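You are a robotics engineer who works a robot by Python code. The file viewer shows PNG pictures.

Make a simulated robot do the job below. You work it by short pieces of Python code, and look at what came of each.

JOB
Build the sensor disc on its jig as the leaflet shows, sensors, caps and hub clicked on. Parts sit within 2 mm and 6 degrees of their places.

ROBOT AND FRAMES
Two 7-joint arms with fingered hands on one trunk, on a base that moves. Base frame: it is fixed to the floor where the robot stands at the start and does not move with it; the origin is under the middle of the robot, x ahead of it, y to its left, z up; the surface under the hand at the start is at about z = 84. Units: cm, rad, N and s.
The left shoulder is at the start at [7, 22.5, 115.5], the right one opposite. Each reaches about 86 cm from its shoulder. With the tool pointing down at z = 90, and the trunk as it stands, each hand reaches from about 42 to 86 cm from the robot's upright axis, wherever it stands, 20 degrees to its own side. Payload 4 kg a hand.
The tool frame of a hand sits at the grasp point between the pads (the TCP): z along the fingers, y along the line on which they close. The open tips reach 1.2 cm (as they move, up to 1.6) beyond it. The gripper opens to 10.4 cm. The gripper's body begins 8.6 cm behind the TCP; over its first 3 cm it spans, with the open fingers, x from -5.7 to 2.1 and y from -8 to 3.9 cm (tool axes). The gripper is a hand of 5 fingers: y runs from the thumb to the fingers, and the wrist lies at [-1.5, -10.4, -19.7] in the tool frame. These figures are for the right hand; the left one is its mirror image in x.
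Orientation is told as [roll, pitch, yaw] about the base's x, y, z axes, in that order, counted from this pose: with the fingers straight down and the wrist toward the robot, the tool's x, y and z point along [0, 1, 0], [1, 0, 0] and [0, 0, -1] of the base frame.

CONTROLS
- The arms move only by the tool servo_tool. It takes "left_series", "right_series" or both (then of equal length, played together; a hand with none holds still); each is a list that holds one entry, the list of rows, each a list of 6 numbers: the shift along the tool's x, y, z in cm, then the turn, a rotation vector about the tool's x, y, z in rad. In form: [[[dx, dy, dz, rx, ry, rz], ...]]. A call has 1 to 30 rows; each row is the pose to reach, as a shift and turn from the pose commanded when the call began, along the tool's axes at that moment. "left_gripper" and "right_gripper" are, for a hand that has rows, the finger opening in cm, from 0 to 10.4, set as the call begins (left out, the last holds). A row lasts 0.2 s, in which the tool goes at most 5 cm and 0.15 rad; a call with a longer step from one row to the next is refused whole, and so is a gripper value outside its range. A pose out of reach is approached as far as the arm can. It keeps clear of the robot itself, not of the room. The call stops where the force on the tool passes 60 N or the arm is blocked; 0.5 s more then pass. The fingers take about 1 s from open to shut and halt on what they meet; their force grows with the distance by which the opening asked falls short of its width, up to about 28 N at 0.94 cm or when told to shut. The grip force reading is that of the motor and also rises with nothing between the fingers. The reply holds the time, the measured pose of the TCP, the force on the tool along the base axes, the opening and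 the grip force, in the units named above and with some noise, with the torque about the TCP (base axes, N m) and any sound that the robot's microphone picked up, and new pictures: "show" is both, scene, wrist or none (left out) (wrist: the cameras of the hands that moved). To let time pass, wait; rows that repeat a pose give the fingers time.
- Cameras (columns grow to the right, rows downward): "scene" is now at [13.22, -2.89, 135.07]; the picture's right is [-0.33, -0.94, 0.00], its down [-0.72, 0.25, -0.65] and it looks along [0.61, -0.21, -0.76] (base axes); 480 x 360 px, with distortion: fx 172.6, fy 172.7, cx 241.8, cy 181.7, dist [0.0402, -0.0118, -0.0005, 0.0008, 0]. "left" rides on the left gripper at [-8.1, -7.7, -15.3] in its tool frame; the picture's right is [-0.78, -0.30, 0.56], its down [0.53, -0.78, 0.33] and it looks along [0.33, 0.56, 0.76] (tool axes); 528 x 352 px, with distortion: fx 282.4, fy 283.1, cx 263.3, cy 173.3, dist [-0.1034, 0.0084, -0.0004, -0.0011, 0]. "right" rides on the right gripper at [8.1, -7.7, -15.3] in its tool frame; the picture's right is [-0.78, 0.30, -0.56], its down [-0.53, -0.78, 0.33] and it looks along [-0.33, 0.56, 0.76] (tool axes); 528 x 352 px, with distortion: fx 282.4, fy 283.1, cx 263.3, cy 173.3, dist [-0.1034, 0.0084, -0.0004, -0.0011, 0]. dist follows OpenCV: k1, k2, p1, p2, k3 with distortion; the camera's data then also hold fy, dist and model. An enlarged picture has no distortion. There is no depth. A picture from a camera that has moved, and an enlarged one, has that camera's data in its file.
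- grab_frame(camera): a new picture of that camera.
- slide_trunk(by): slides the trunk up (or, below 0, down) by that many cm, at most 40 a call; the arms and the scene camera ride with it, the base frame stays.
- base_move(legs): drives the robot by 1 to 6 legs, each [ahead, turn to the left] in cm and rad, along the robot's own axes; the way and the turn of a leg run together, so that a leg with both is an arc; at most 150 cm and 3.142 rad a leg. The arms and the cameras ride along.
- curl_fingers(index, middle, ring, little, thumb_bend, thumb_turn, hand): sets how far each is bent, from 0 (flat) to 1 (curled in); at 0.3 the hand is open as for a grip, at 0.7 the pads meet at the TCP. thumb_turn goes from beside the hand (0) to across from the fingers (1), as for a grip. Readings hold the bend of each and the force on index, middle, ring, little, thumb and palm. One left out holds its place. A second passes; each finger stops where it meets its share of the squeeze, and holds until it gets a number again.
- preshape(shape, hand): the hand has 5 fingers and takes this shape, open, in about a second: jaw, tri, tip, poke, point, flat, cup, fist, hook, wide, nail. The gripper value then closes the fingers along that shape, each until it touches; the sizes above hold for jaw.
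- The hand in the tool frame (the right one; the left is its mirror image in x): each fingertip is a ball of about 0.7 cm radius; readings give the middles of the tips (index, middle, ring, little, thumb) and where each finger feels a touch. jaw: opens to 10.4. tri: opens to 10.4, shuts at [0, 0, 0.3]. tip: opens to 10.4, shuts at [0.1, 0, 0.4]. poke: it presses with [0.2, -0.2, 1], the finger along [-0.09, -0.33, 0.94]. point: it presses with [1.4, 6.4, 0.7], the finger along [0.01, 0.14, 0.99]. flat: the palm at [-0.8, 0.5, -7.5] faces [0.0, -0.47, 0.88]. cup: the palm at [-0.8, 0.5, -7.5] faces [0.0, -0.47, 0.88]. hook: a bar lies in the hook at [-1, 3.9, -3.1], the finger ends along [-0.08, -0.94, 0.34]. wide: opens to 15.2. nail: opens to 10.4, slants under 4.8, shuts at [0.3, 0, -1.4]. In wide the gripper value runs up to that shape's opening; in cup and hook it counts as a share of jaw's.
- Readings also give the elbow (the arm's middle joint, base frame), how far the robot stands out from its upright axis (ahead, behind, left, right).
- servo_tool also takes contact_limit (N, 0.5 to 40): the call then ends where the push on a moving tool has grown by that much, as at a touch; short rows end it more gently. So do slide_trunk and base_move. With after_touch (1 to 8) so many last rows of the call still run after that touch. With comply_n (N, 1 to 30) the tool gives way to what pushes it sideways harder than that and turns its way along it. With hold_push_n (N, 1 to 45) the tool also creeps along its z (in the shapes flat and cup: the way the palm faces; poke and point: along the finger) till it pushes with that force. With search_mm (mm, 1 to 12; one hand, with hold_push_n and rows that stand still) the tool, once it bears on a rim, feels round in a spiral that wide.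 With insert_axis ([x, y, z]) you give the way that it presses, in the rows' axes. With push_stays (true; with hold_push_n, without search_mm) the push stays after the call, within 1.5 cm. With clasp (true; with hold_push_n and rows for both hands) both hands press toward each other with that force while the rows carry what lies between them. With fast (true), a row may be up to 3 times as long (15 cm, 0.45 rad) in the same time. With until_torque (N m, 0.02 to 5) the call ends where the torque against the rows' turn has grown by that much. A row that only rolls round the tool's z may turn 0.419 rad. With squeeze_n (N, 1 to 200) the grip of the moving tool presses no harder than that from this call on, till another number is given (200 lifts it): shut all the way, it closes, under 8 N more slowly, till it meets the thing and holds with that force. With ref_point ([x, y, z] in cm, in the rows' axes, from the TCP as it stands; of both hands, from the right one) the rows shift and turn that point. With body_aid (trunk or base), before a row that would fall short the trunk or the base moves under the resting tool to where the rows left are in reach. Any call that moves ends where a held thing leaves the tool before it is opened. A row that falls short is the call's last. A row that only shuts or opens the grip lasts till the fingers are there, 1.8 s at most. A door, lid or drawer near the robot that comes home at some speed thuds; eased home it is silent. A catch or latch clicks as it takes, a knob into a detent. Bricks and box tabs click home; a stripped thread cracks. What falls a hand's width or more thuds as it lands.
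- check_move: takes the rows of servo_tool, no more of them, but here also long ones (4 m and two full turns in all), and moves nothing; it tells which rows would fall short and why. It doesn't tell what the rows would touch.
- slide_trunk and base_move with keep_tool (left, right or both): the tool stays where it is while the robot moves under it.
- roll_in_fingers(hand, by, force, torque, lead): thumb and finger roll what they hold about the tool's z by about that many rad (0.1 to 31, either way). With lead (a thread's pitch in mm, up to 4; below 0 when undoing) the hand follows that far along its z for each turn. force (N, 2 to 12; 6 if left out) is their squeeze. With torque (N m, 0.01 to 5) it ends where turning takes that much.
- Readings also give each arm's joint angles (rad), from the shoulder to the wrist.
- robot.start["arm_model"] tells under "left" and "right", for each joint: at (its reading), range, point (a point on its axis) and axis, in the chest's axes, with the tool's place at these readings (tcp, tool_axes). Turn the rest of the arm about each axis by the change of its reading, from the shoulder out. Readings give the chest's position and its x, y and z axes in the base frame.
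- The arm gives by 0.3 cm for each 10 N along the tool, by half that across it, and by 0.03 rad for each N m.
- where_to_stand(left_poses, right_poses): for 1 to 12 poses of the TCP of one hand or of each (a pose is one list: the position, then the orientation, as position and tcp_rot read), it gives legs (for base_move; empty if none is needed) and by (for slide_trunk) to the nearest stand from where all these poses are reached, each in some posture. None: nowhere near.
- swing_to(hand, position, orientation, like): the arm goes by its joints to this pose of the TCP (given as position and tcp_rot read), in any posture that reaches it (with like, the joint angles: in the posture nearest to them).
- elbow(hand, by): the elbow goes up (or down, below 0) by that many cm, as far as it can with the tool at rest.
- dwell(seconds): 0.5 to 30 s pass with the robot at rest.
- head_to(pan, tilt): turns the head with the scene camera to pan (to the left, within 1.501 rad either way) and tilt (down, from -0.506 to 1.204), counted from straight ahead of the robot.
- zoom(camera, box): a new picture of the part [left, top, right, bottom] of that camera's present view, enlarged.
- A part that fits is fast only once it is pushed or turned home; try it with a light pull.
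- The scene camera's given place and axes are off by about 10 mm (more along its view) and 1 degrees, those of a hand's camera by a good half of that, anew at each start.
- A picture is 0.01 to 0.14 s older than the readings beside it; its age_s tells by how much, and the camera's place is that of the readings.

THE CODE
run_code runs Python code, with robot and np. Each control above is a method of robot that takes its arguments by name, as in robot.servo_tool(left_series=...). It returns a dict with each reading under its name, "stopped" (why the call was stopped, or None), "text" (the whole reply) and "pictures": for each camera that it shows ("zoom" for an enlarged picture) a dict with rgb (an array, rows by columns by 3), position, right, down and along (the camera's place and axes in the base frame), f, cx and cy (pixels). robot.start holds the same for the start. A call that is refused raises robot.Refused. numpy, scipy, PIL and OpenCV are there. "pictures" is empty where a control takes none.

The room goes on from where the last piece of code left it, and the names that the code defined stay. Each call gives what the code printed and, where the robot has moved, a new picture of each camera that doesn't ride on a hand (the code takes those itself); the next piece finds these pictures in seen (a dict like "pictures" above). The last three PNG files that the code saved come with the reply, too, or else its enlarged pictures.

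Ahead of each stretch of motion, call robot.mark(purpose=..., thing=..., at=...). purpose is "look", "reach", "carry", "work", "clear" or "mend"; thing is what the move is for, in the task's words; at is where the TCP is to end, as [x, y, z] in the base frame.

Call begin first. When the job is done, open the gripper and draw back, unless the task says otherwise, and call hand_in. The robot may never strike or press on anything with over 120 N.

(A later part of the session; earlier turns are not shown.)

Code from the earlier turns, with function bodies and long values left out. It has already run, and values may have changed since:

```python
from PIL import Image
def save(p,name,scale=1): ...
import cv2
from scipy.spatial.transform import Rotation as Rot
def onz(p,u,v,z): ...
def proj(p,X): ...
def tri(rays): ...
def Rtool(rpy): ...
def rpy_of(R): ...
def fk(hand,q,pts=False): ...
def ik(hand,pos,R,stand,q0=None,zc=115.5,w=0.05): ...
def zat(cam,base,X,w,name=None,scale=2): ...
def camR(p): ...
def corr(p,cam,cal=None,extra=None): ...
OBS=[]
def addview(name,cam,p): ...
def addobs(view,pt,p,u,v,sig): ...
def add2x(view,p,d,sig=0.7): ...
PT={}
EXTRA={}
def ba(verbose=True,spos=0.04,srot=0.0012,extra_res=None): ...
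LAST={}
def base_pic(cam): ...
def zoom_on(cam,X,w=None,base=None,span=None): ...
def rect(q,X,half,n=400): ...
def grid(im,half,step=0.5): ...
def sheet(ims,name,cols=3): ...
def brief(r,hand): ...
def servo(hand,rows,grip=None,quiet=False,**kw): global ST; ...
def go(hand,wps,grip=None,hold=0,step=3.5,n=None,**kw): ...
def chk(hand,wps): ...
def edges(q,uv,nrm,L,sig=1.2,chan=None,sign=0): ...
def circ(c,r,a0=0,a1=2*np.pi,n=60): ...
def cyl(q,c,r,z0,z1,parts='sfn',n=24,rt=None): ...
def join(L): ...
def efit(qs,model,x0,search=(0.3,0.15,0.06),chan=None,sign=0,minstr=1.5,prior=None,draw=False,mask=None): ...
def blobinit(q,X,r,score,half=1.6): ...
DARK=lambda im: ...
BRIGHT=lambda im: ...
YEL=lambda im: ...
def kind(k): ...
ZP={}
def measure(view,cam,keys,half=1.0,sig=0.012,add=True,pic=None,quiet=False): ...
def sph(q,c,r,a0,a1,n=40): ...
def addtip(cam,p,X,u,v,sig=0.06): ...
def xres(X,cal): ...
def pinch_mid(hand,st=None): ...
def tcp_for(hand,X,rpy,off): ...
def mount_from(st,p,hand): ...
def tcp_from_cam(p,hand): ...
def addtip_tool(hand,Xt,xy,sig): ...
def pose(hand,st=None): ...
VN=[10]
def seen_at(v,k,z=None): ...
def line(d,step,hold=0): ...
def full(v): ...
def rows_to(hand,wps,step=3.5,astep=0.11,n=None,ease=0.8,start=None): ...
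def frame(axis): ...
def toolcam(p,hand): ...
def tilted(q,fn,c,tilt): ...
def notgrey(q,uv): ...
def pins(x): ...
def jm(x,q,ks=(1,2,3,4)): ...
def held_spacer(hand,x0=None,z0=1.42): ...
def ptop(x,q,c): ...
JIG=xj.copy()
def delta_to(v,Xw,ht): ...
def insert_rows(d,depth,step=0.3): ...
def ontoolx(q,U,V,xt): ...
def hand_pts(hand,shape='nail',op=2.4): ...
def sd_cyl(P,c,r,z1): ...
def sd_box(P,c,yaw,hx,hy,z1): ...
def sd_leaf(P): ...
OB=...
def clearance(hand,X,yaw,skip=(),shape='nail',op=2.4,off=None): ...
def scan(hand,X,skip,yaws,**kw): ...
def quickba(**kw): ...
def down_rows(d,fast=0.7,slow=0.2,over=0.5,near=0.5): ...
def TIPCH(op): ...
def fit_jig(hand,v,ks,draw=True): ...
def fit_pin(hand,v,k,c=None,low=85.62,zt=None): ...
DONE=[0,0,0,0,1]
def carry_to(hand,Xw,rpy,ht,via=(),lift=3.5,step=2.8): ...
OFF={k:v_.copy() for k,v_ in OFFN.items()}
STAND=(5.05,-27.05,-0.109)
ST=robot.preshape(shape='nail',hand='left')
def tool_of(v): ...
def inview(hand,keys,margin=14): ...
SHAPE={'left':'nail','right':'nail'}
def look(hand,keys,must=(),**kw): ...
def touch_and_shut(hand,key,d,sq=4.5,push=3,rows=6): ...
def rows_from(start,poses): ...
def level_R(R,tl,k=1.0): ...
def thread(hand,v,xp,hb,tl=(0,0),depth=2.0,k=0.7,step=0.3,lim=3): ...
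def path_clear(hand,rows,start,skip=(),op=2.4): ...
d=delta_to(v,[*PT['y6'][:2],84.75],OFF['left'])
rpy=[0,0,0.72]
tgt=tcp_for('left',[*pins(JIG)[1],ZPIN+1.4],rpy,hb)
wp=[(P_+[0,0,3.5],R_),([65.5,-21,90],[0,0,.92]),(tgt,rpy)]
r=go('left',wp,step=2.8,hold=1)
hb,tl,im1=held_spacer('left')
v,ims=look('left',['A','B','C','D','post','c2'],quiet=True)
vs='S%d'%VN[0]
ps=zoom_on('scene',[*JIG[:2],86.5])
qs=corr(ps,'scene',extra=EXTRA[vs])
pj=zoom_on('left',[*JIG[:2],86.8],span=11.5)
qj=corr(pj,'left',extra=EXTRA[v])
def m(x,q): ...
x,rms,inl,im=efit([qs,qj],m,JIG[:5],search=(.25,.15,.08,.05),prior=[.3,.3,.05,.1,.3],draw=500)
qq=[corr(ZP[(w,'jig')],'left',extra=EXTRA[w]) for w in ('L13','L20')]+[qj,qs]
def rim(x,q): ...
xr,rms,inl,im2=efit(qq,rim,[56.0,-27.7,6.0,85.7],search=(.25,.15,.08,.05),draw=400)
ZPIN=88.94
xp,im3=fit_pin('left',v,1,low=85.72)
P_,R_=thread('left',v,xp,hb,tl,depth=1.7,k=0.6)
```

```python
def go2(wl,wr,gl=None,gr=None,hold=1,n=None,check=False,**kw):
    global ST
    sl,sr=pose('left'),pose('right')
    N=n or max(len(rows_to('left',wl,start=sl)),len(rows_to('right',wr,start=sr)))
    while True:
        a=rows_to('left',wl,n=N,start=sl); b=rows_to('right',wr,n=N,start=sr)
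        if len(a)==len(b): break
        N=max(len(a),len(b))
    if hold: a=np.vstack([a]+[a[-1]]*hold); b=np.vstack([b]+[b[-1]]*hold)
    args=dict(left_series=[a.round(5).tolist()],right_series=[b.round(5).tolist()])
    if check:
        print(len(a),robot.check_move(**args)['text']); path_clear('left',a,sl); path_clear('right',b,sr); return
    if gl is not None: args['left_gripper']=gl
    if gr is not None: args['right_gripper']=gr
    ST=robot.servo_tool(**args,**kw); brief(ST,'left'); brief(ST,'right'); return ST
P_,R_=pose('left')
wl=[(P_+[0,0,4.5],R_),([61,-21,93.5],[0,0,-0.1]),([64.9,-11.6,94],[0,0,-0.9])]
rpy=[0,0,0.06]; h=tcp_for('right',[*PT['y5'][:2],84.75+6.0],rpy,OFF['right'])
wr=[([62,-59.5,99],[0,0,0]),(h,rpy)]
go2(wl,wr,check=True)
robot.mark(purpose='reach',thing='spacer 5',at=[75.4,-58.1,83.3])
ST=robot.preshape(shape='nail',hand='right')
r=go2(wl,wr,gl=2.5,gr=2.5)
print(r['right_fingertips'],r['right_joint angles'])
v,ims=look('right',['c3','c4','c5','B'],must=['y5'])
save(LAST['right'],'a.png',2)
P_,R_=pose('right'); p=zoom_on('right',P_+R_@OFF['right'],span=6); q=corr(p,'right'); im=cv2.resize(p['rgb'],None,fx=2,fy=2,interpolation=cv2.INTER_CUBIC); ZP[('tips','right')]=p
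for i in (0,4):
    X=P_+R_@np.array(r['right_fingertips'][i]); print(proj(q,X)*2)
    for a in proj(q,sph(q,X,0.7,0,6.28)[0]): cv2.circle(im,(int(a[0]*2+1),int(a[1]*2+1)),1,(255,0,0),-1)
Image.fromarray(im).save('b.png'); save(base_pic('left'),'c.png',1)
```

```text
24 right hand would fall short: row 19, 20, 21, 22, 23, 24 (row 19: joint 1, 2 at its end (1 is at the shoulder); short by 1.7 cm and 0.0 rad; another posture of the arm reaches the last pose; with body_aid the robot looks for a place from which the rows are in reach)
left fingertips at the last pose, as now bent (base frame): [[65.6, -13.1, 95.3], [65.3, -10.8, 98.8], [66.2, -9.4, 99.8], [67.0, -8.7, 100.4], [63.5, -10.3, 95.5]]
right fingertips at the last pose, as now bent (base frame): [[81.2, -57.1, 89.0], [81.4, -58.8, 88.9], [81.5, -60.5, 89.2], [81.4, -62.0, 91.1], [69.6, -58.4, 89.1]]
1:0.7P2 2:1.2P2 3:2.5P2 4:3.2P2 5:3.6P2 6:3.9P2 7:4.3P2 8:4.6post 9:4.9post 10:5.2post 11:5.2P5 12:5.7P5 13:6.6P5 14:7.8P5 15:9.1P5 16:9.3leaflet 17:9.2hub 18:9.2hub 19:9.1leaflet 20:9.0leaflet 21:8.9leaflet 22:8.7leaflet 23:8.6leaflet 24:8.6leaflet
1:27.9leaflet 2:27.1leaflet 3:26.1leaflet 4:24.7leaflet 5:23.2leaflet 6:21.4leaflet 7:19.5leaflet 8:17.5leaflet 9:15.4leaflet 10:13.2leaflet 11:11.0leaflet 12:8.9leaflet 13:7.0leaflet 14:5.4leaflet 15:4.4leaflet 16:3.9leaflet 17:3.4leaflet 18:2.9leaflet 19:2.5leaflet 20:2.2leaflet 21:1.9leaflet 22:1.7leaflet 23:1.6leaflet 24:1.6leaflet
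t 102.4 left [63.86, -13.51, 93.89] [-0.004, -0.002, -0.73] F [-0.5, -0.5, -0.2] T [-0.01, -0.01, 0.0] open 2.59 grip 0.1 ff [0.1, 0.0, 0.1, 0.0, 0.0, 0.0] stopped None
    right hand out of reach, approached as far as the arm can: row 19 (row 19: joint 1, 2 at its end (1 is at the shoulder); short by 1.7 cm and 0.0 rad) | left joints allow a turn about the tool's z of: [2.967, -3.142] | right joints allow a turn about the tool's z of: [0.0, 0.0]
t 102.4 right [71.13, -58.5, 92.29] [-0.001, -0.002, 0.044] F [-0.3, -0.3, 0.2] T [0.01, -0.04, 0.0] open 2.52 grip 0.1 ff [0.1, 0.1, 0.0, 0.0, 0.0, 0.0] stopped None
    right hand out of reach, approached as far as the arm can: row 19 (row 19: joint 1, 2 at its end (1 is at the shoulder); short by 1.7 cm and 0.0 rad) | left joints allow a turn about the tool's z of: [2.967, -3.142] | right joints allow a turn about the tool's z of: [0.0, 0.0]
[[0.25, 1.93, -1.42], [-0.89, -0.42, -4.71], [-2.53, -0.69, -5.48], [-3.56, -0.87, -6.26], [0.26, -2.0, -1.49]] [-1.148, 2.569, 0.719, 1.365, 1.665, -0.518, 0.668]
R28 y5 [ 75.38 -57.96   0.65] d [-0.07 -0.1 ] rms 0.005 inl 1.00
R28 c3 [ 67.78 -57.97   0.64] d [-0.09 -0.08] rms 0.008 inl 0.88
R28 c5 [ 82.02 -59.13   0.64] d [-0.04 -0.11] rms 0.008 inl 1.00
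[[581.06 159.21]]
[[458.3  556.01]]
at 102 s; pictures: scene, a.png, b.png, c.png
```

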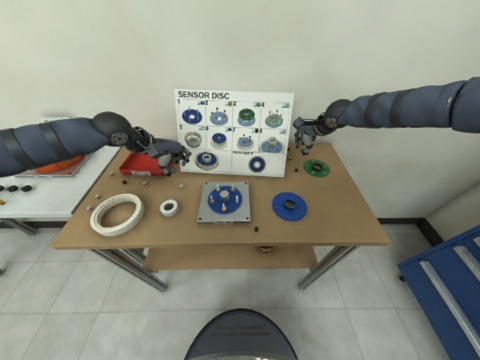

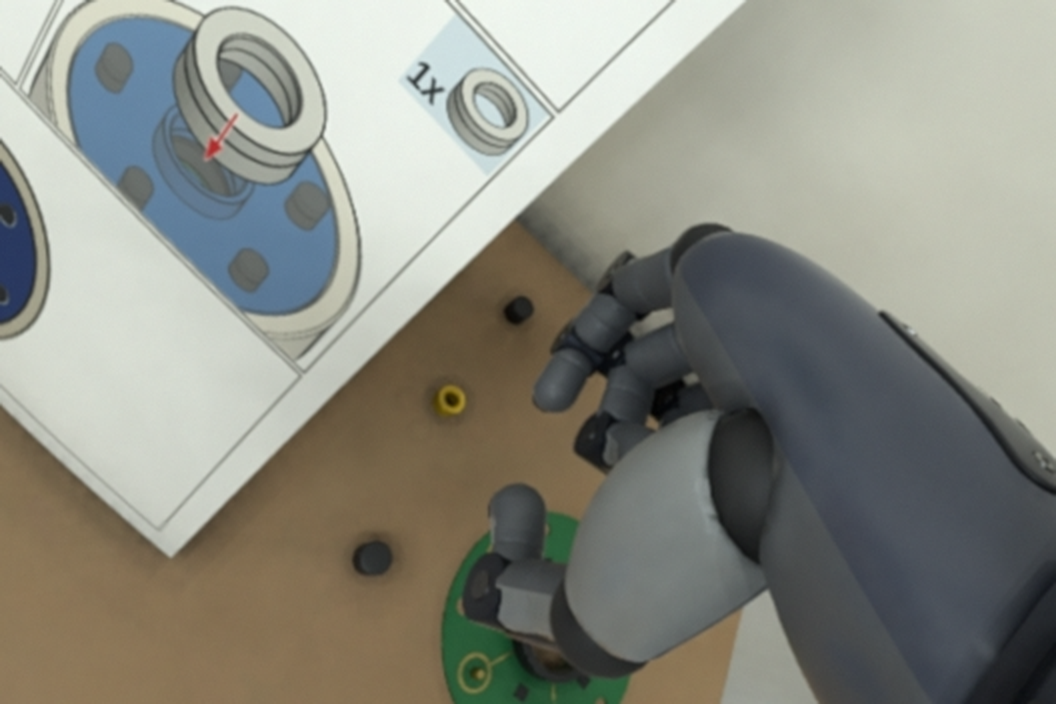

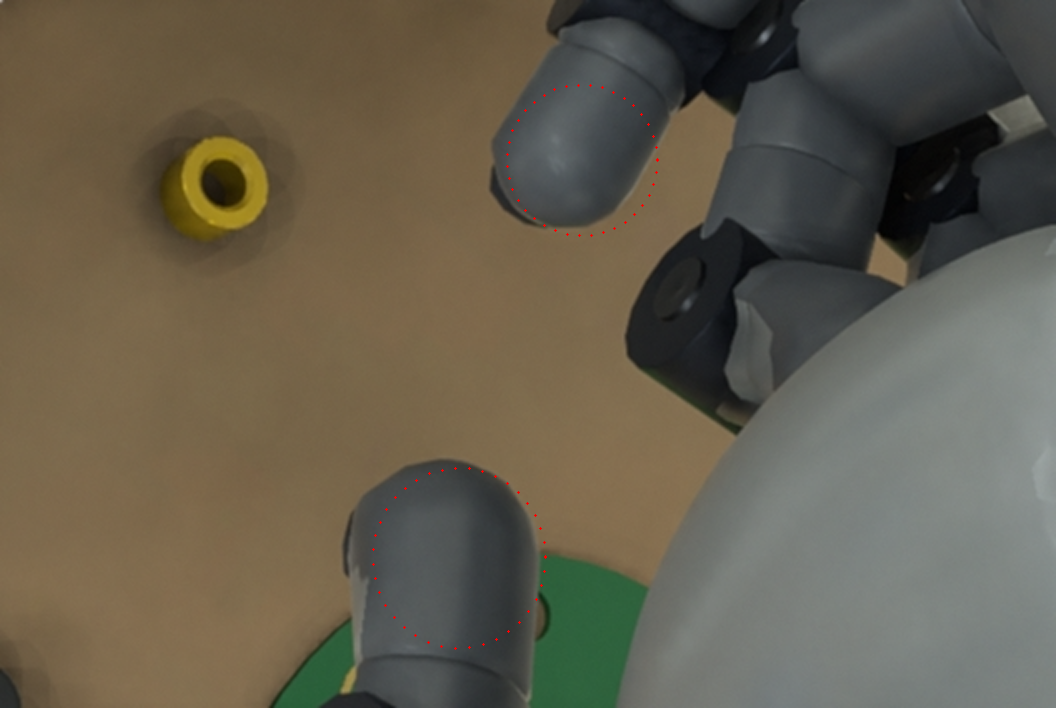

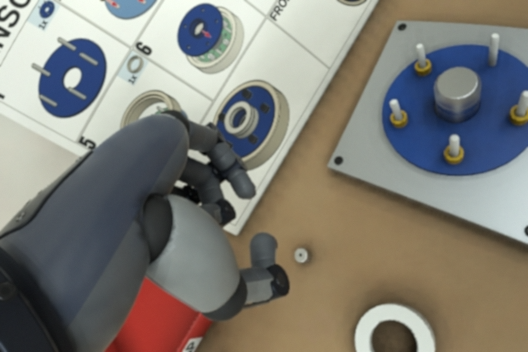

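```python
p=ZP[('tips','right')]
for i,(U,V) in [(0,(569,153)),(4,(448,548))]:
    addtip_tool('right',ST['right_fingertips'][i],[(U/2-.25-p['cx'])/p['f'],(V/2-.25-p['cy'])/p['f']],0.1)
vl,ims=look('left',['s5','A','B','C','D','post'],quiet=True)
sd=ba(extra_res=xres,spos=0.1,srot=0.002)
Rb=Rot.from_euler('z',STAND[2]).as_matrix(); Tb=np.array([STAND[0],STAND[1],115.5])
def fkw(hand,q):
    T,R,P=fk(hand,q,True); return Tb+Rb@T,Rb@R,[Tb+Rb@a for a in P]
qc=np.array(ST['right_joint angles']); print(fkw('right',qc)[0])
def sim(hand,qa,qb):
    H,rr=hand_pts(hand,SHAPE[hand],2.5); A=fkw(hand,qa)[0]; B=fkw(hand,qb)[0]
    for t in np.linspace(0,1,11):
        T,R,P=fkw(hand,qa+(qb-qa)*t); W=T+H@R.T; d={k:float((f(W)-rr).min()) for k,f in OB.items()}; k=min(d,key=d.get)
        s=np.clip((T-A)@(B-A)/max((B-A)@(B-A),1e-9),0,1)
        print('%.1f'%t,T,rpy_of(R),'elbow',P[3],'dev %.1f'%np.linalg.norm(T-A-s*(B-A)),'%.1f %s'%(d[k],k),'low %.1f'%(W[:,2]-rr).min())
qa,e,m=ik('right',[50,-66,100],Rtool([0,0,0]),STAND,q0=[0,2.1,.3,2.1,1.7,-1,.8]); print(qa,e)
qb,e,m=ik('right',[54,-66,99],Rtool([0,0,0]),STAND,q0=[.5,1.1,-.5,2,1,-1.2,.5]); print(qb,e)
sim('right',qa,qb); print(); sim('right',qc,qb)
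```

```text
scene [ 0.23 -0.6   0.43] [0.65 0.75 0.57] sd [0.13 0.11 0.12] [0.1  0.11 0.1 ]
left [-0.17  0.18  0.45] [-0.53  0.5   0.4 ] sd [0.04 0.05 0.06] [0.09 0.08 0.1 ]
right [ 0.4  -0.1   1.26] [-0.27 -0.36  0.28] sd [0.09 0.09 0.11] [0.19 0.17 0.13]
old [-0.03 -0.05  0.  ] rms 0.3028857226861724
worst [('S27', 'post', [-0.3, 2.2]), ('R1', 'pcb', [-0.1, -1.1]), ('R0', 'post', [1.1, -0.0]), ('S0', 'lfR', [-1.0, -0.6]), ('R1', 'lfR', [-0.3, 1.0])]
[ 71.04 -58.51  92.82]
[-0.37  1.94  0.32  2.12  1.4  -0.81  0.75] 4.332293431129037e-05
[ 0.86  1.17 -0.6   1.99  1.11 -1.39  0.53] 0.0010029033340790228
0.0 [ 50. -66. 100.] [ 0. -0.  0.] elbow [ 12.52 -81.21 126.49] dev 0.0 18.4 pcb low 100.7
0.1 [ 49.42 -69.01 100.41] [-0.01 -0.02 -0.06] elbow [ 10.44 -81.92 124.68] dev 3.1 19.2 pcb low 101.1
0.2 [ 48.84 -71.26 100.42] [-0.   -0.03 -0.12] elbow [  8.91 -82.47 122.52] dev 5.4 19.9 pcb low 101.0
0.3 [ 48.42 -72.75 100.08] [ 0.01 -0.03 -0.15] elbow [  7.99 -82.87 120.12] dev 6.9 20.1 pcb low 100.7
0.4 [ 48.3  -73.5   99.53] [ 0.02 -0.03 -0.18] elbow [  7.71 -83.11 117.62] dev 7.7 19.9 pcb low 100.2
0.5 [ 48.53 -73.54  98.91] [ 0.03 -0.02 -0.18] elbow [  8.07 -83.19 115.16] dev 7.8 19.3 pcb low 99.6
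0.6 [ 49.12 -72.95  98.35] [ 0.04 -0.01 -0.17] elbow [  9.07 -83.12 112.86] dev 7.2 18.4 pcb low 99.0
0.7 [ 50.04 -71.79  97.99] [ 0.05 -0.01 -0.15] elbow [ 10.64 -82.88 110.86] dev 6.1 17.3 pcb low 98.7
0.8 [ 51.22 -70.18  97.93] [ 0.05 -0.   -0.11] elbow [ 12.71 -82.47 109.25] dev 4.5 16.3 pcb low 98.7
0.9 [ 52.57 -68.22  98.26] [ 0.03 -0.   -0.06] elbow [ 15.19 -81.9  108.15] dev 2.5 15.8 pcb low 99.0
1.0 [ 54. -66.  99.] [ 0.  0. -0.] elbow [ 17.96 -81.15 107.61] dev 0.0 15.9 pcb low 99.7

0.0 [ 71.04 -58.51  92.82] [ 0.   -0.    0.04] elbow [ 34.12 -69.73 125.81] dev 0.0 2.9 leaflet low 93.5
0.1 [ 68.36 -69.46  98.48] [-0.12 -0.03 -0.08] elbow [ 28.98 -73.16 129.16] dev 9.5 11.3 wall low 99.1
0.2 [ 63.66 -78.31 102.53] [-0.18 -0.05 -0.21] elbow [ 23.3  -76.1  130.71] dev 15.8 15.0 wall low 103.0
0.3 [ 58.1  -84.64 104.37] [-0.2  -0.05 -0.33] elbow [ 17.74 -78.53 130.38] dev 19.8 19.8 wall low 104.8
0.4 [ 52.94 -88.23 104.02] [-0.18 -0.04 -0.41] elbow [ 12.94 -80.46 128.31] dev 22.8 24.5 wall low 104.6
0.5 [ 49.22 -89.14 102.08] [-0.13 -0.   -0.46] elbow [  9.46 -81.87 124.88] dev 23.8 28.1 wall low 102.8
0.6 [ 47.46 -87.62  99.5 ] [-0.08  0.04 -0.45] elbow [  7.69 -82.78 120.6 ] dev 22.6 27.2 pcb low 100.1
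0.7 [ 47.65 -84.04  97.29] [-0.02  0.06 -0.39] elbow [  7.81 -83.18 116.12] dev 19.2 23.5 pcb low 97.8
0.8 [ 49.32 -78.9   96.26] [ 0.02  0.07 -0.29] elbow [  9.77 -83.05 112.09] dev 14.0 18.8 pcb low 96.8
0.9 [ 51.7  -72.71  96.82] [ 0.03  0.05 -0.16] elbow [ 13.31 -82.38 109.1 ] dev 7.4 15.5 pcb low 97.4
1.0 [ 54. -66.  99.] [ 0.  0. -0.] elbow [ 17.96 -81.15 107.61] dev 0.0 15.9 pcb low 99.7
at 102 s; pictures: 393_zoom.png, 394_zoom.png, 395_zoom.png
```

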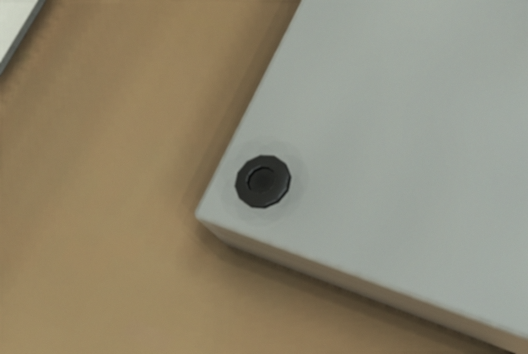

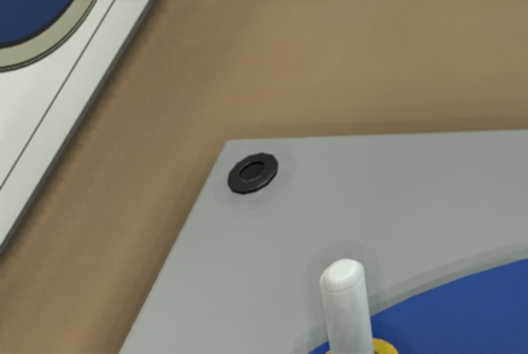

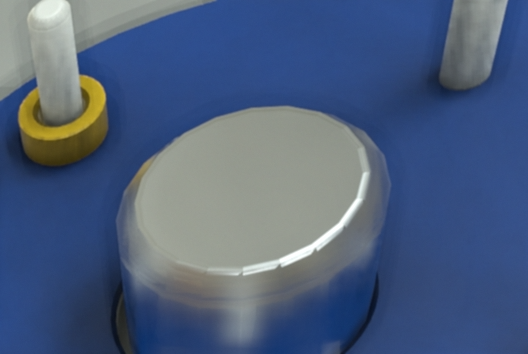

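```python
OBS[:]=[o for o in OBS if not(o[0]=='S27' and o[1]=='post')]
qa,e,m=ik('right',[56,-66,99],Rtool([0,0,0]),STAND,q0=qc); print(qa,e)
qb,e,m=ik('right',[59,-64,98],Rtool([0,0,0]),STAND,q0=[.8,1.0,-.6,1.9,1,-1.3,.5]); print(qb,e)
sim('right',qa,qb)
robot.mark(purpose='mend',thing='right arm posture, to reach spacer 5',at=[59,-64,98])
r=go('right',[([56,-66,99],[0,0,0])])
print(r['right_joint angles'])
ST=robot.swing_to(hand='right',position=[59,-64,98],orientation=[0,0,0],like=qb.round(3).tolist()); brief(ST,'right'); print(ST['right_joint angles'],ST['right_elbow'])
v,ims=look('right',['c3','c4','c5','B','y5']); save(LAST['right'],'a.png',2)
h=tcp_for('right',[*PT['y5'][:2],84.75+2.5],rpy,OFF['right'])
wp=[(h+[-1.5,-0.5,3.5],rpy),(h,rpy)]; print(chk('right',wp))
```

```text
[-0.64  2.12  0.47  1.92  1.47 -0.68  0.74] 6.832145434204677e-05
[ 1.03  1.03 -0.79  1.84  1.04 -1.37  0.53] 0.0008257321261544422
0.0 [ 56. -66.  99.] [ 0. -0.  0.] elbow [ 18.55 -79.07 128.79] dev 0.0 15.3 pcb low 99.7
0.1 [ 54.36 -71.99 100.43] [-0.03 -0.03 -0.11] elbow [ 14.57 -80.52 127.6 ] dev 6.4 17.7 pcb low 101.0
0.2 [ 52.4  -76.44 100.77] [-0.03 -0.04 -0.21] elbow [ 11.31 -81.65 125.43] dev 11.2 19.9 pcb low 101.3
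0.3 [ 50.69 -79.26 100.13] [-0.01 -0.04 -0.28] elbow [  9.02 -82.48 122.5 ] dev 14.3 21.4 pcb low 100.7
0.4 [ 49.69 -80.46  98.8 ] [ 0.02 -0.03 -0.32] elbow [  7.87 -82.99 119.12] dev 15.8 21.5 pcb low 99.4
0.5 [ 49.62 -80.14  97.22] [ 0.05 -0.01 -0.33] elbow [  7.94 -83.19 115.62] dev 15.6 20.3 pcb low 97.9
0.6 [ 50.5  -78.51  95.84] [ 0.08  0.01 -0.31] elbow [  9.2  -83.07 112.35] dev 14.0 18.0 pcb low 96.6
0.7 [ 52.18 -75.79  95.04] [ 0.1   0.02 -0.26] elbow [ 11.56 -82.64 109.64] dev 11.2 15.2 pcb low 95.8
0.8 [ 54.37 -72.27  95.08] [ 0.09  0.02 -0.19] elbow [ 14.79 -81.87 107.76] dev 7.6 12.8 pcb low 95.8
0.9 [ 56.74 -68.24  96.07] [ 0.06  0.01 -0.1 ] elbow [ 18.64 -80.77 106.93] dev 3.8 12.3 pcb low 96.8
1.0 [ 59. -64.  98.] [ 0.  0. -0.] elbow [ 22.78 -79.32 107.26] dev 0.0 12.6 leaflet low 98.7
t 104.1 right [55.86, -65.93, 98.84] [0.005, -0.006, -0.006] F [0.6, 0.5, 0.2] T [0.0, 0.02, 0.04] open 2.52 grip 0.2 ff [0.0, 0.1, 0.0, 0.0, 0.0, 0.1] stopped None
    right joints allow a turn about the tool's z of: [2.269, -2.269]
[-0.651, 2.089, 0.51, 1.923, 1.452, -0.703, 0.749]
t 107.8 right [59.01, -63.91, 97.96] [0.001, -0.003, 0.002] F [0.4, 0.5, 0.7] T [-0.02, -0.01, -0.02] open 2.52 grip 0.1 ff [0.0, 0.0, 0.1, 0.1, 0.1, 0.0] stopped None
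[1.016, 1.021, -0.763, 1.841, 1.04, -1.388, 0.525] [22.82, -79.02, 106.94]
R30 c3 [ 67.81 -57.89   0.64] d [-0.01  0.05] rms 0.007 inl 0.94
R30 c4 [ 83.39 -63.82   0.64] d [0.03 0.05] rms 0.006 inl 1.00
R30 c5 [ 82.03 -59.02   0.64] d [0.01 0.05] rms 0.005 inl 1.00
R30 y5 [ 75.41 -57.86   0.65] d [0.   0.06] rms 0.004 inl 1.00
every row is in reach
right fingertips at the last pose, as now bent (base frame): [[77.4, -57.9, 87.1], [75.1, -59.1, 90.4], [74.9, -60.8, 91.2], [74.9, -61.9, 91.9], [73.4, -58.1, 87.2]]
at 108 s; pictures: scene, a.png
```

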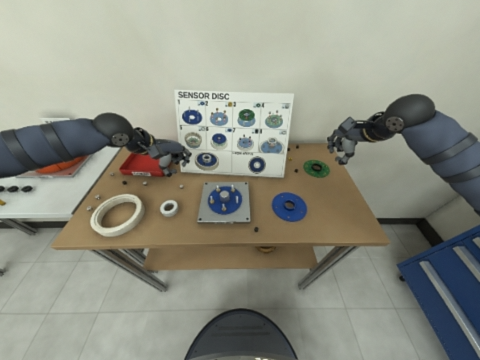

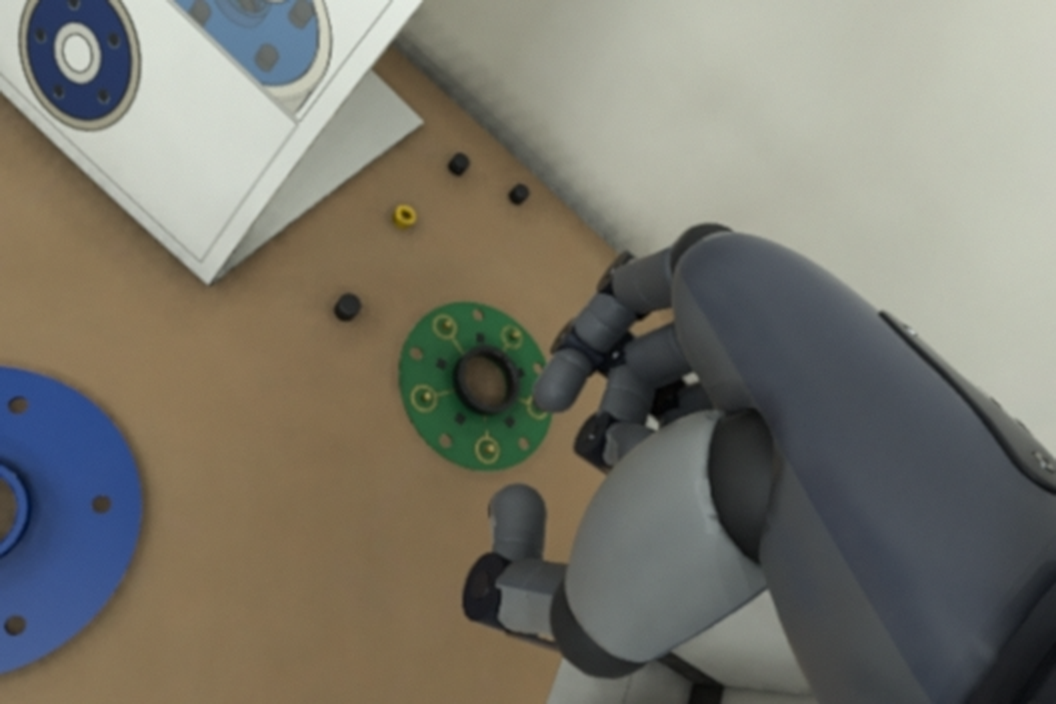

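```python
ZP[('R30','pcb')]=zoom_on('right',[68.2,-66.5,84.5],span=12); sd=quickba()
robot.mark(purpose='reach',thing='spacer 5',at=[75.5,-58.1,83.3])
h=tcp_for('right',[*PT['y5'][:2],84.75+2.5],rpy,OFF['right'])
r=go('right',[(h+[-1.5,-0.5,3.5],rpy),(h,rpy)],hold=1,step=3.0)
v,ims=look('right',['c3','c4','c5'],must=['y5']); sd=ba(extra_res=xres,spos=0.1,srot=0.002)
d=delta_to(v,[*PT['y5'][:2],84.75],OFF['right']); print(d)
save(LAST['right'],'a.png',2); base_pic('scene'); save(zoom_on('scene',PT['y5']+[0,0,8],w=110),'b.png',2)
```

```text
t 110.3 right [75.43, -58.2, 85.73] [0.006, 0.003, 0.059] F [-0.2, -0.2, -0.7] T [0.01, 0.02, -0.03] open 2.52 grip 0.0 ff [0.1, 0.1, 0.1, 0.1, 0.0, 0.0] stopped None
    right joints allow a turn about the tool's z of: [1.396, -0.873]
R31 y5 [ 75.33 -57.85   0.64] d [-0.05  0.05] rms 0.005 inl 0.95
scene [ 0.23 -0.63  0.44] [0.62 0.75 0.59] sd [0.13 0.11 0.12] [0.1  0.11 0.09]
left [-0.16  0.19  0.45] [-0.51  0.5   0.4 ] sd [0.04 0.05 0.06] [0.09 0.08 0.09]
right [ 0.42 -0.1   1.3 ] [-0.3  -0.4   0.29] sd [0.08 0.08 0.1 ] [0.17 0.16 0.12]
old [-0.03 -0.04  0.  ] rms 0.26913019083059025
worst [('R1', 'pcb', [-0.1, -1.1]), ('S0', 'lfR', [-1.0, -0.5]), ('R0', 'post', [1.0, -0.0]), ('R1', 'lfR', [-0.3, 1.0]), ('S0', 'post', [0.8, -0.5])]
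[0.01 0.06 2.36]
at 110 s; pictures: scene, a.png, b.png
```

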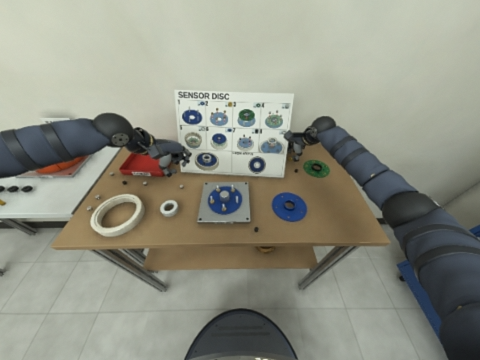

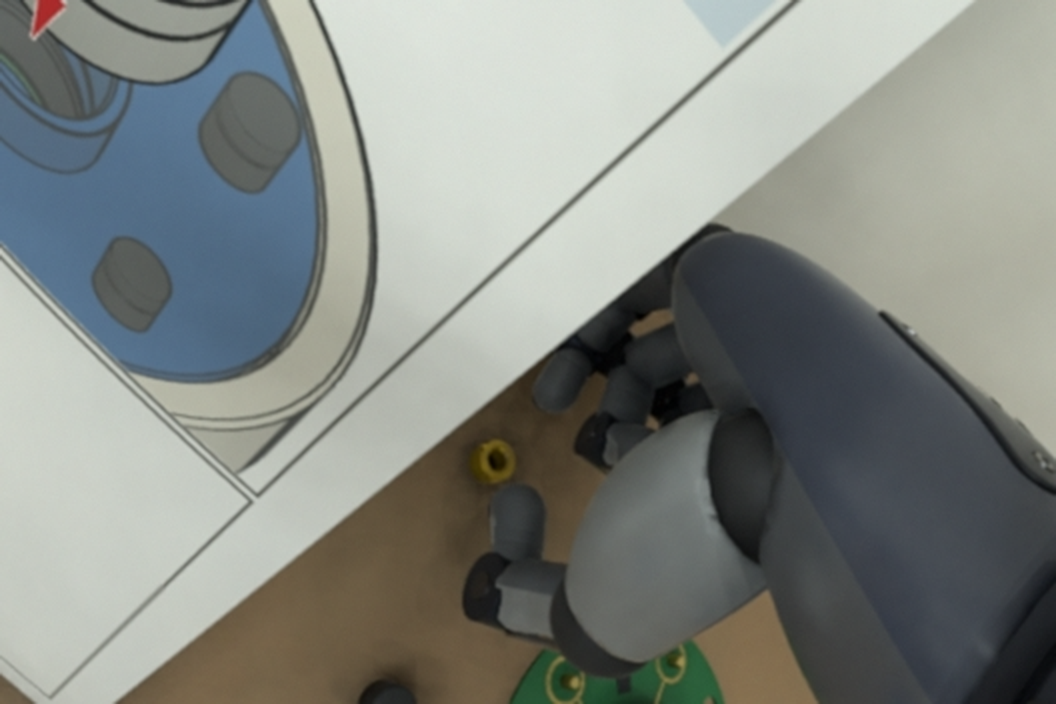

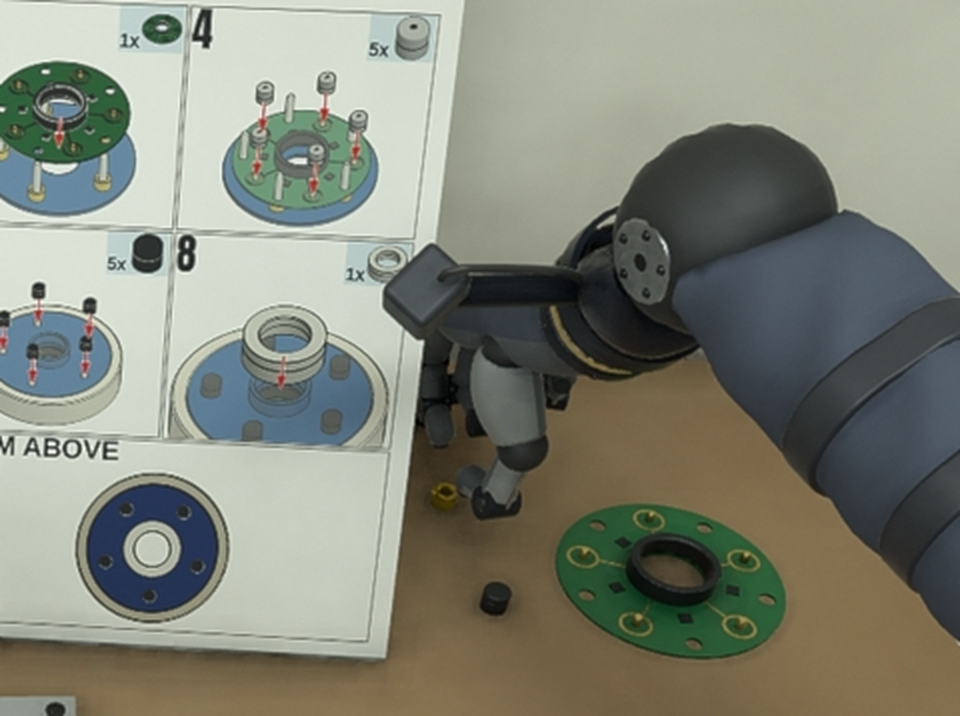

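```python
try:
    r=touch_and_shut('right','y5',d)
    hb,tl,im1=held_spacer('right'); print(hb); sheet(im1,'a.png',1)
finally:
    save(base_pic('right'),'b.png',2)
```

```text
TCP [ 75.51 -58.16  83.27] off-centre [ 0.   -0.01] touch [[0.57, 1.51, -0.73], None, None, None, None] True
t 114.8 right [75.57, -58.07, 83.35] [0.009, 0.0, 0.057] F [0.2, -0.9, 2.7] T [0.0, -0.02, 0.0] open 0.73 grip 4.9 ff [7.4, 0.0, 0.0, 0.0, 4.9, 0.0] stopped None
    left_mean force: [0.21, 0.02, -0.21] | right_mean force: [0.4, -0.4, 2.79] | right_touch: [[0.43, 0.75, -1.09], -, -, -, [0.26, -0.69, -1.54]] | right joints allow a turn about the tool's z of: [1.396, -0.698]
held [-0.221, 0.672, 0.643, -0.129, 0.071] rms 0.011 inl 0.33
[ 0.58 -0.27 -0.73]
at 115 s; pictures: scene, a.png, b.png
```

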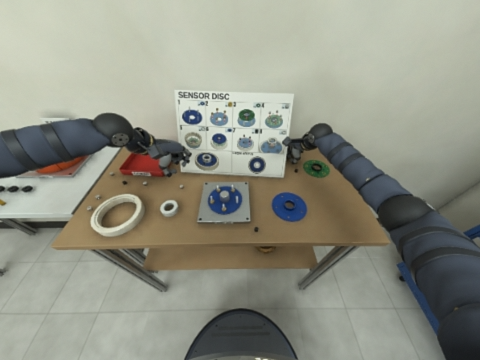

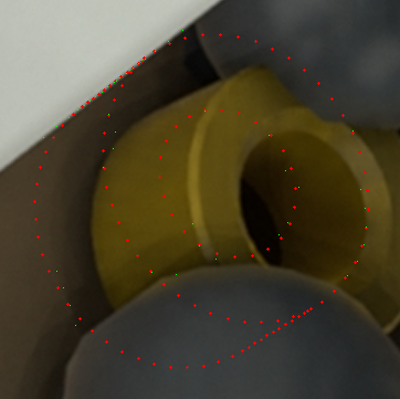

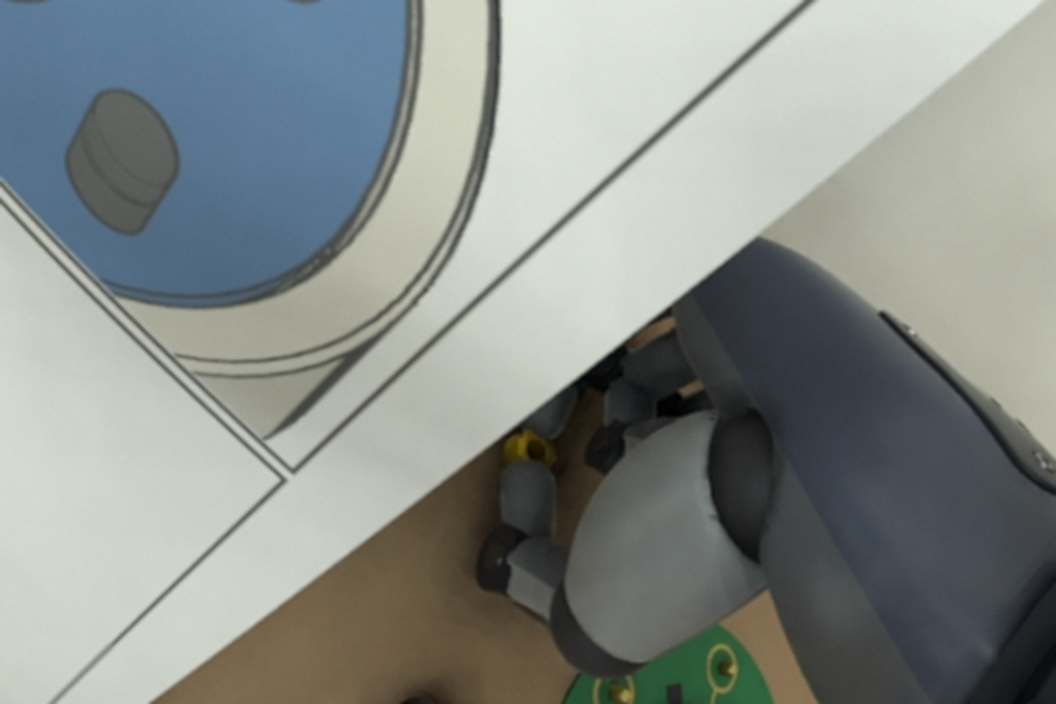

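```python
del OB['y5']
def safe_go(hand,wp,minclear=0.3,skip=(),op=1.0,**kw):
    st=pose(hand); rows=rows_to(hand,wp,step=kw.get('step',3.5),start=st); P,rr=hand_pts(hand,SHAPE[hand],op); worst=(9,None,0)
    for i,rw in enumerate(rows):
        p=st[0]+st[1]@rw[:3]; R=st[1]@Rot.from_rotvec(rw[3:]).as_matrix(); W=p+P@R.T
        for k,f in OB.items():
            if k not in skip:
                c=float((f(W)-rr).min())
                if c<worst[0]: worst=(round(c,2),k,i+1)
    t=robot.check_move(**{hand+'_series':[rows.round(5).tolist()]})['text']
    print(len(rows),'rows; least clearance',worst)
    assert t.startswith('every row'),t
    assert worst[0]>minclear,'too close'
    return go(hand,wp,**kw)
hb=np.array([0.3,-0.25,-0.72])
robot.mark(purpose='carry',thing='spacer 5',at=[54.1,-31.9,86.6])
P_,R_=pose('right'); rpy=[0,0,-0.42]; tgt=tcp_for('right',[*pins(JIG)[2],ZPIN+1.4],rpy,hb)
r=safe_go('right',[(P_+[0,0,3.2],R_),([66,-58.5,90],[0,0,-.03]),([56.5,-50,90.5],[0,0,-.2]),(tgt,rpy)],step=3.0,hold=1)
assert r['stopped'] is None
hb,tl,im1=held_spacer('right'); print(hb)
v,ims=look('right',['A','B','C','D','post','c2'],quiet=True); sd=ba(extra_res=xres,spos=0.1,srot=0.002)
xp,im3=fit_pin('right',v,2,low=85.72)
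sheet(im1+im3,'a.png',3); save(LAST['right'],'b.png',2)
print(delta_to(v,[*xp,ZPIN],hb),clearance('right',[*xp,ZPIN-1.7+.75],-.42,['P3'],op=1.9),r['right_joint angles'])
```

```text
20 rows; least clearance (1.59, 'P3', 20)
t 119.2 right [54.11, -31.99, 89.46] [0.0, 0.001, -0.422] F [-0.3, -0.5, -0.7] T [0.0, 0.0, 0.02] open 0.76 grip 5.1 ff [4.6, 0.0, 0.0, 0.1, 4.6, 0.0] stopped None
    right_touch: [[0.32, 0.49, -1.23], -, -, -, [0.32, -0.68, -1.52]] | right joints allow a turn about the tool's z of: [1.396, -4.363]
held [0.012, 0.536, 0.642, 0.051, 0.052] rms 0.016 inl 0.22
[ 0.57 -0.02 -0.72]
scene [ 0.24 -0.64  0.45] [0.62 0.75 0.59] sd [0.12 0.11 0.11] [0.1  0.1  0.09]
left [-0.17  0.19  0.45] [-0.51  0.5   0.41] sd [0.04 0.04 0.06] [0.09 0.08 0.08]
right [ 0.4  -0.08  1.3 ] [-0.29 -0.41  0.3 ] sd [0.07 0.07 0.09] [0.13 0.11 0.1 ]
old [-0.02 -0.06  0.  ] rms 0.26641604477410397
worst [('R1', 'pcb', [-0.1, -1.1]), ('R0', 'post', [1.0, -0.0]), ('S0', 'lfR', [-1.0, -0.5]), ('R1', 'lfR', [-0.2, 1.0]), ('S0', 'post', [0.8, -0.5])]
pin [ 54.13 -31.77] d [ 0.05 -0.03] rms 0.003 inl 1.00
[-0.34 -0.01  1.38] (1.7556231771933213, 'P2') [1.037, 0.197, -1.218, 1.892, 0.422, -2.009, 1.55]
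at 119 s; pictures: scene, a.png, b.png
```

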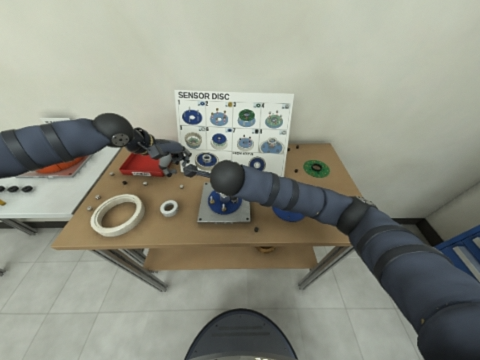

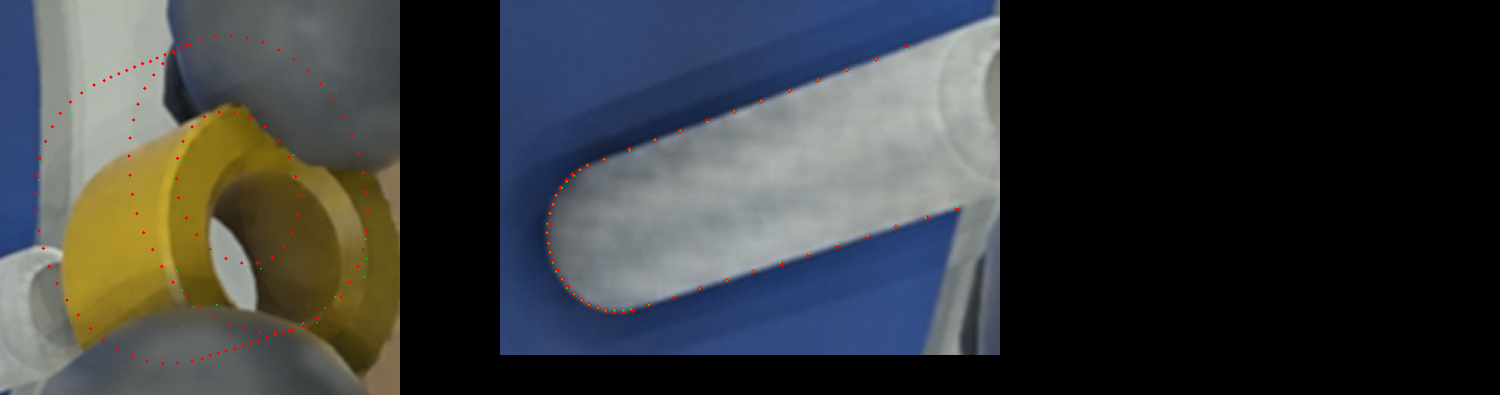

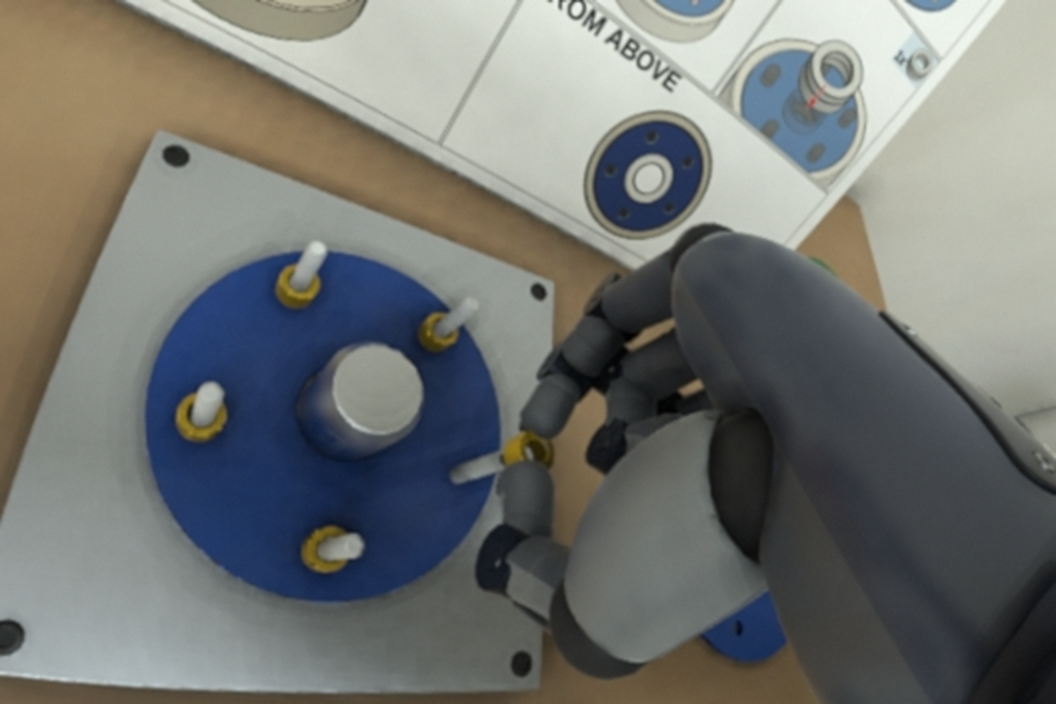

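```python
hb,tl,im1=held_spacer('right',x0=[-0.2,0.27,.655,0,0.06]); print(hb); sheet(im1,'a.png',1)
print(delta_to(v,[*xp,ZPIN],hb))
```

```text
held [-0.183, 0.294, 0.641, 0.052, 0.09] rms 0.014 inl 0.45
[ 0.33 -0.25 -0.72]
[-0.1   0.22  1.38]
at 119 s; pictures: a.png
```

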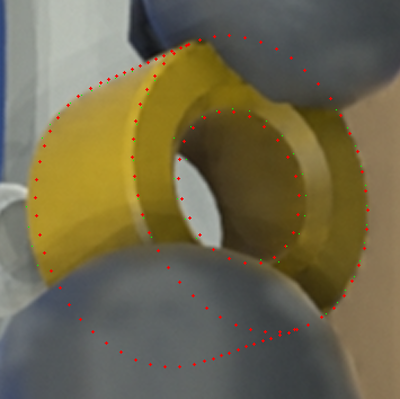

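```python
P_,R_=thread('right',v,xp,hb+[0.02,0,0],tl,depth=1.8,k=0.5)
DONE[2]=1
robot.mark(purpose='clear',thing='spacer 5',at=list(P_+[0,0,4]))
servo('right',[[0]*6]*2,grip=1.9,quiet=True)
save(zoom_on('left',[*JIG[:2],86],base=base_pic('left'),span=12),'b.png',1)
qa=corr(ZP[('R30','pcb')],'right',extra=EXTRA['R30'])
base_pic('scene')
def pent(c,a,r): return pins([c[0],c[1],a,r])
def pcb_model(x,q,z=84.2,rim=True):
    L=[circ([*h,z],0.36,n=20) for h in pent(x,x[2],x[3])]
    if rim:
        az=np.arctan2(*(x[:2]-q['position'][:2])[::-1]); L.append(circ([x[0],x[1],z],x[4],az-1.9,az+1.9,60))
    return join(L)
im=rect(qa,np.array([68.2,-66.5,84.2]),7,600); g=((im[...,1].astype(int)-im[...,0])>15); ys,xs=np.nonzero(g)
c=np.array([68.2-((ys.min()+ys.max())/2-299.5)*7/300,-66.5-((xs.min()+xs.max())/2-299.5)*7/300]); print(c)
xb,rms,inl,im=efit(qa,pcb_model,[c[0],c[1],0.47,4.5,5.3],search=(.3,.2,.1,.05),draw=600); print(xb.round(3).tolist(),rms,inl)
xc,rms,inl,im2=efit(qa,lambda x,q:join([cyl(q,xb[:2],x[0],84.2,x[1],'sftn',n=40),circ([*xb[:2],x[1]],x[2])]),[2.1,85.2,1.7],search=(.2,.1,.05),draw=600); print(xc,rms,inl)
sheet(im+im2,'a.png',2)
```

```text
t 121.6 right [54.38, -32.47, 86.33] [-0.026, -0.047, -0.421] F [-0.7, 0.5, -0.6] T [0.0, -0.02, -0.03] open 0.79 grip 4.9 ff [4.7, 0.1, 0.0, 0.0, 4.6, 0.0] stopped None
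    right_touch: [[0.37, 0.54, -1.34], -, -, -, [0.32, -0.69, -1.52]] | right joints allow a turn about the tool's z of: [1.222, -4.538]
below the tip 1.8961930577481212
[ 68.54 -66.95]
[68.547, -66.955, 0.468, 4.479, 5.322] 0.008149154339432111 0.68125
[ 2.08 85.15  1.65] 0.01283197539911995 0.7818181818181819
at 123 s; pictures: scene, c.png, b.png, a.png
```

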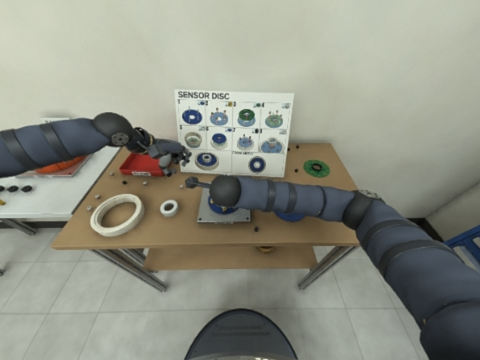

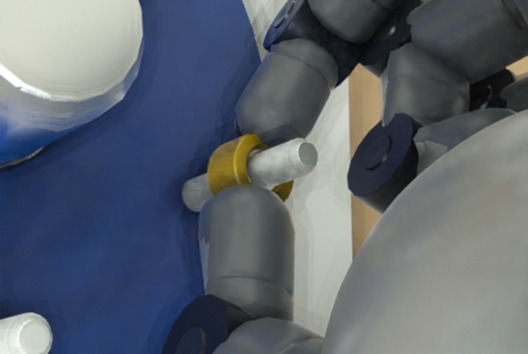

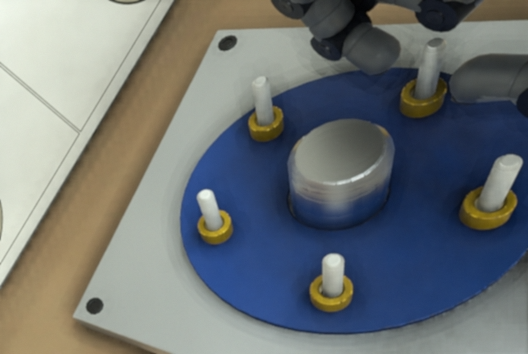

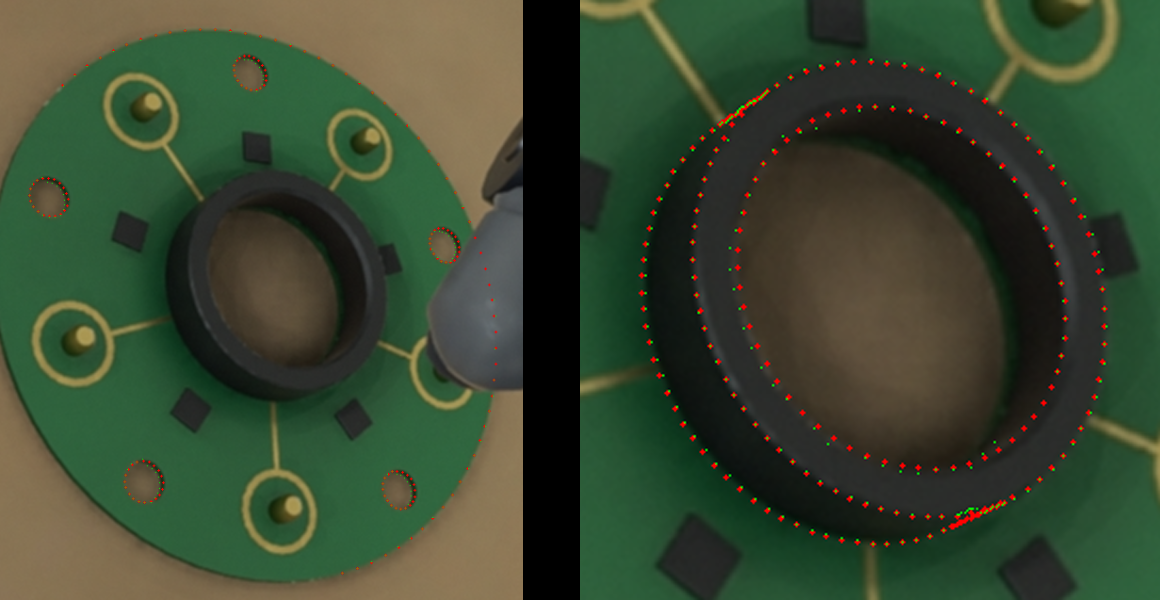

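```python
OB['pcb']=lambda P:sd_cyl(P,xb[:2],5.3,84.8); OB['pcbc']=lambda P:sd_cyl(P,xb[:2],2.1,85.2)
robot.mark(purpose='reach',thing='circuit board',at=[68.6,-67.2,83.5])
rpy=[0,0,xb[2]-np.pi/10]
P_,R_=pose('right'); h=tcp_for('right',[*xb[:2],84.95+2.2],rpy,OFF['right'])
r=safe_go('right',[(P_+[0,0,4.3],R_),([55.5,-46,91.5],[0,0,-.2]),([62,-61,90.5],[0,0,.08]),(h,rpy)],skip=['P3'],op=4.8,step=3.3,hold=1,grip=4.7)
print(r['right_fingertips'])
v,ims=look('right',['c3','c4','c5'],quiet=True); sd=quickba()
p=zoom_on('right',[*xb[:2],85],span=12); q=corr(p,'right',extra=EXTRA.get(v)); save(p,'b.png',2)
def pcb_model(x,q,z=84.2,rim=True):
    L=[circ([*h,z],0.36,n=16) for h in pent(x,x[2],4.5)]+[circ([*h,z],0.76,n=24) for h in pent(x,x[2]-np.pi/5,x[3])]
    if rim:
        az=np.arctan2(*(x[:2]-q['position'][:2])[::-1]); L.append(circ([x[0],x[1],z],x[4],az-1.9,az+1.9,60))
    return join(L)
xb2,rms,inl,im=efit(q,pcb_model,[*xb[:3],4.05,5.32],search=(.25,.15,.07,.04),draw=700,mask=notgrey); print(xb2.round(3).tolist(),rms,inl)
sheet(im,'a.png',1)
print(delta_to(v,[*xb2[:2],84.95],pinch_mid('right')))
```

```text
19 rows; least clearance (1.48, 'pcbc', 19)
t 127.4 right [68.58, -67.21, 85.64] [0.008, 0.0, 0.158] F [0.3, -0.3, 0.2] T [0.0, 0.0, -0.04] open 4.61 grip 0.1 ff [0.0, 0.1, 0.0, 0.0, 0.0, 0.0] stopped None
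    right joints allow a turn about the tool's z of: [2.094, -1.047]
[[0.12, 3.03, -1.42], [-0.83, -0.43, -4.62], [-2.46, -0.72, -5.6], [-3.75, -0.8, -6.21], [0.12, -3.16, -1.46]]
[68.567, -66.963, 0.47, 4.252, 5.319] 0.013883585390905626 0.34615384615384615
[0.18 0.11 2.14]
at 127 s; pictures: scene, b.png, a.png
```

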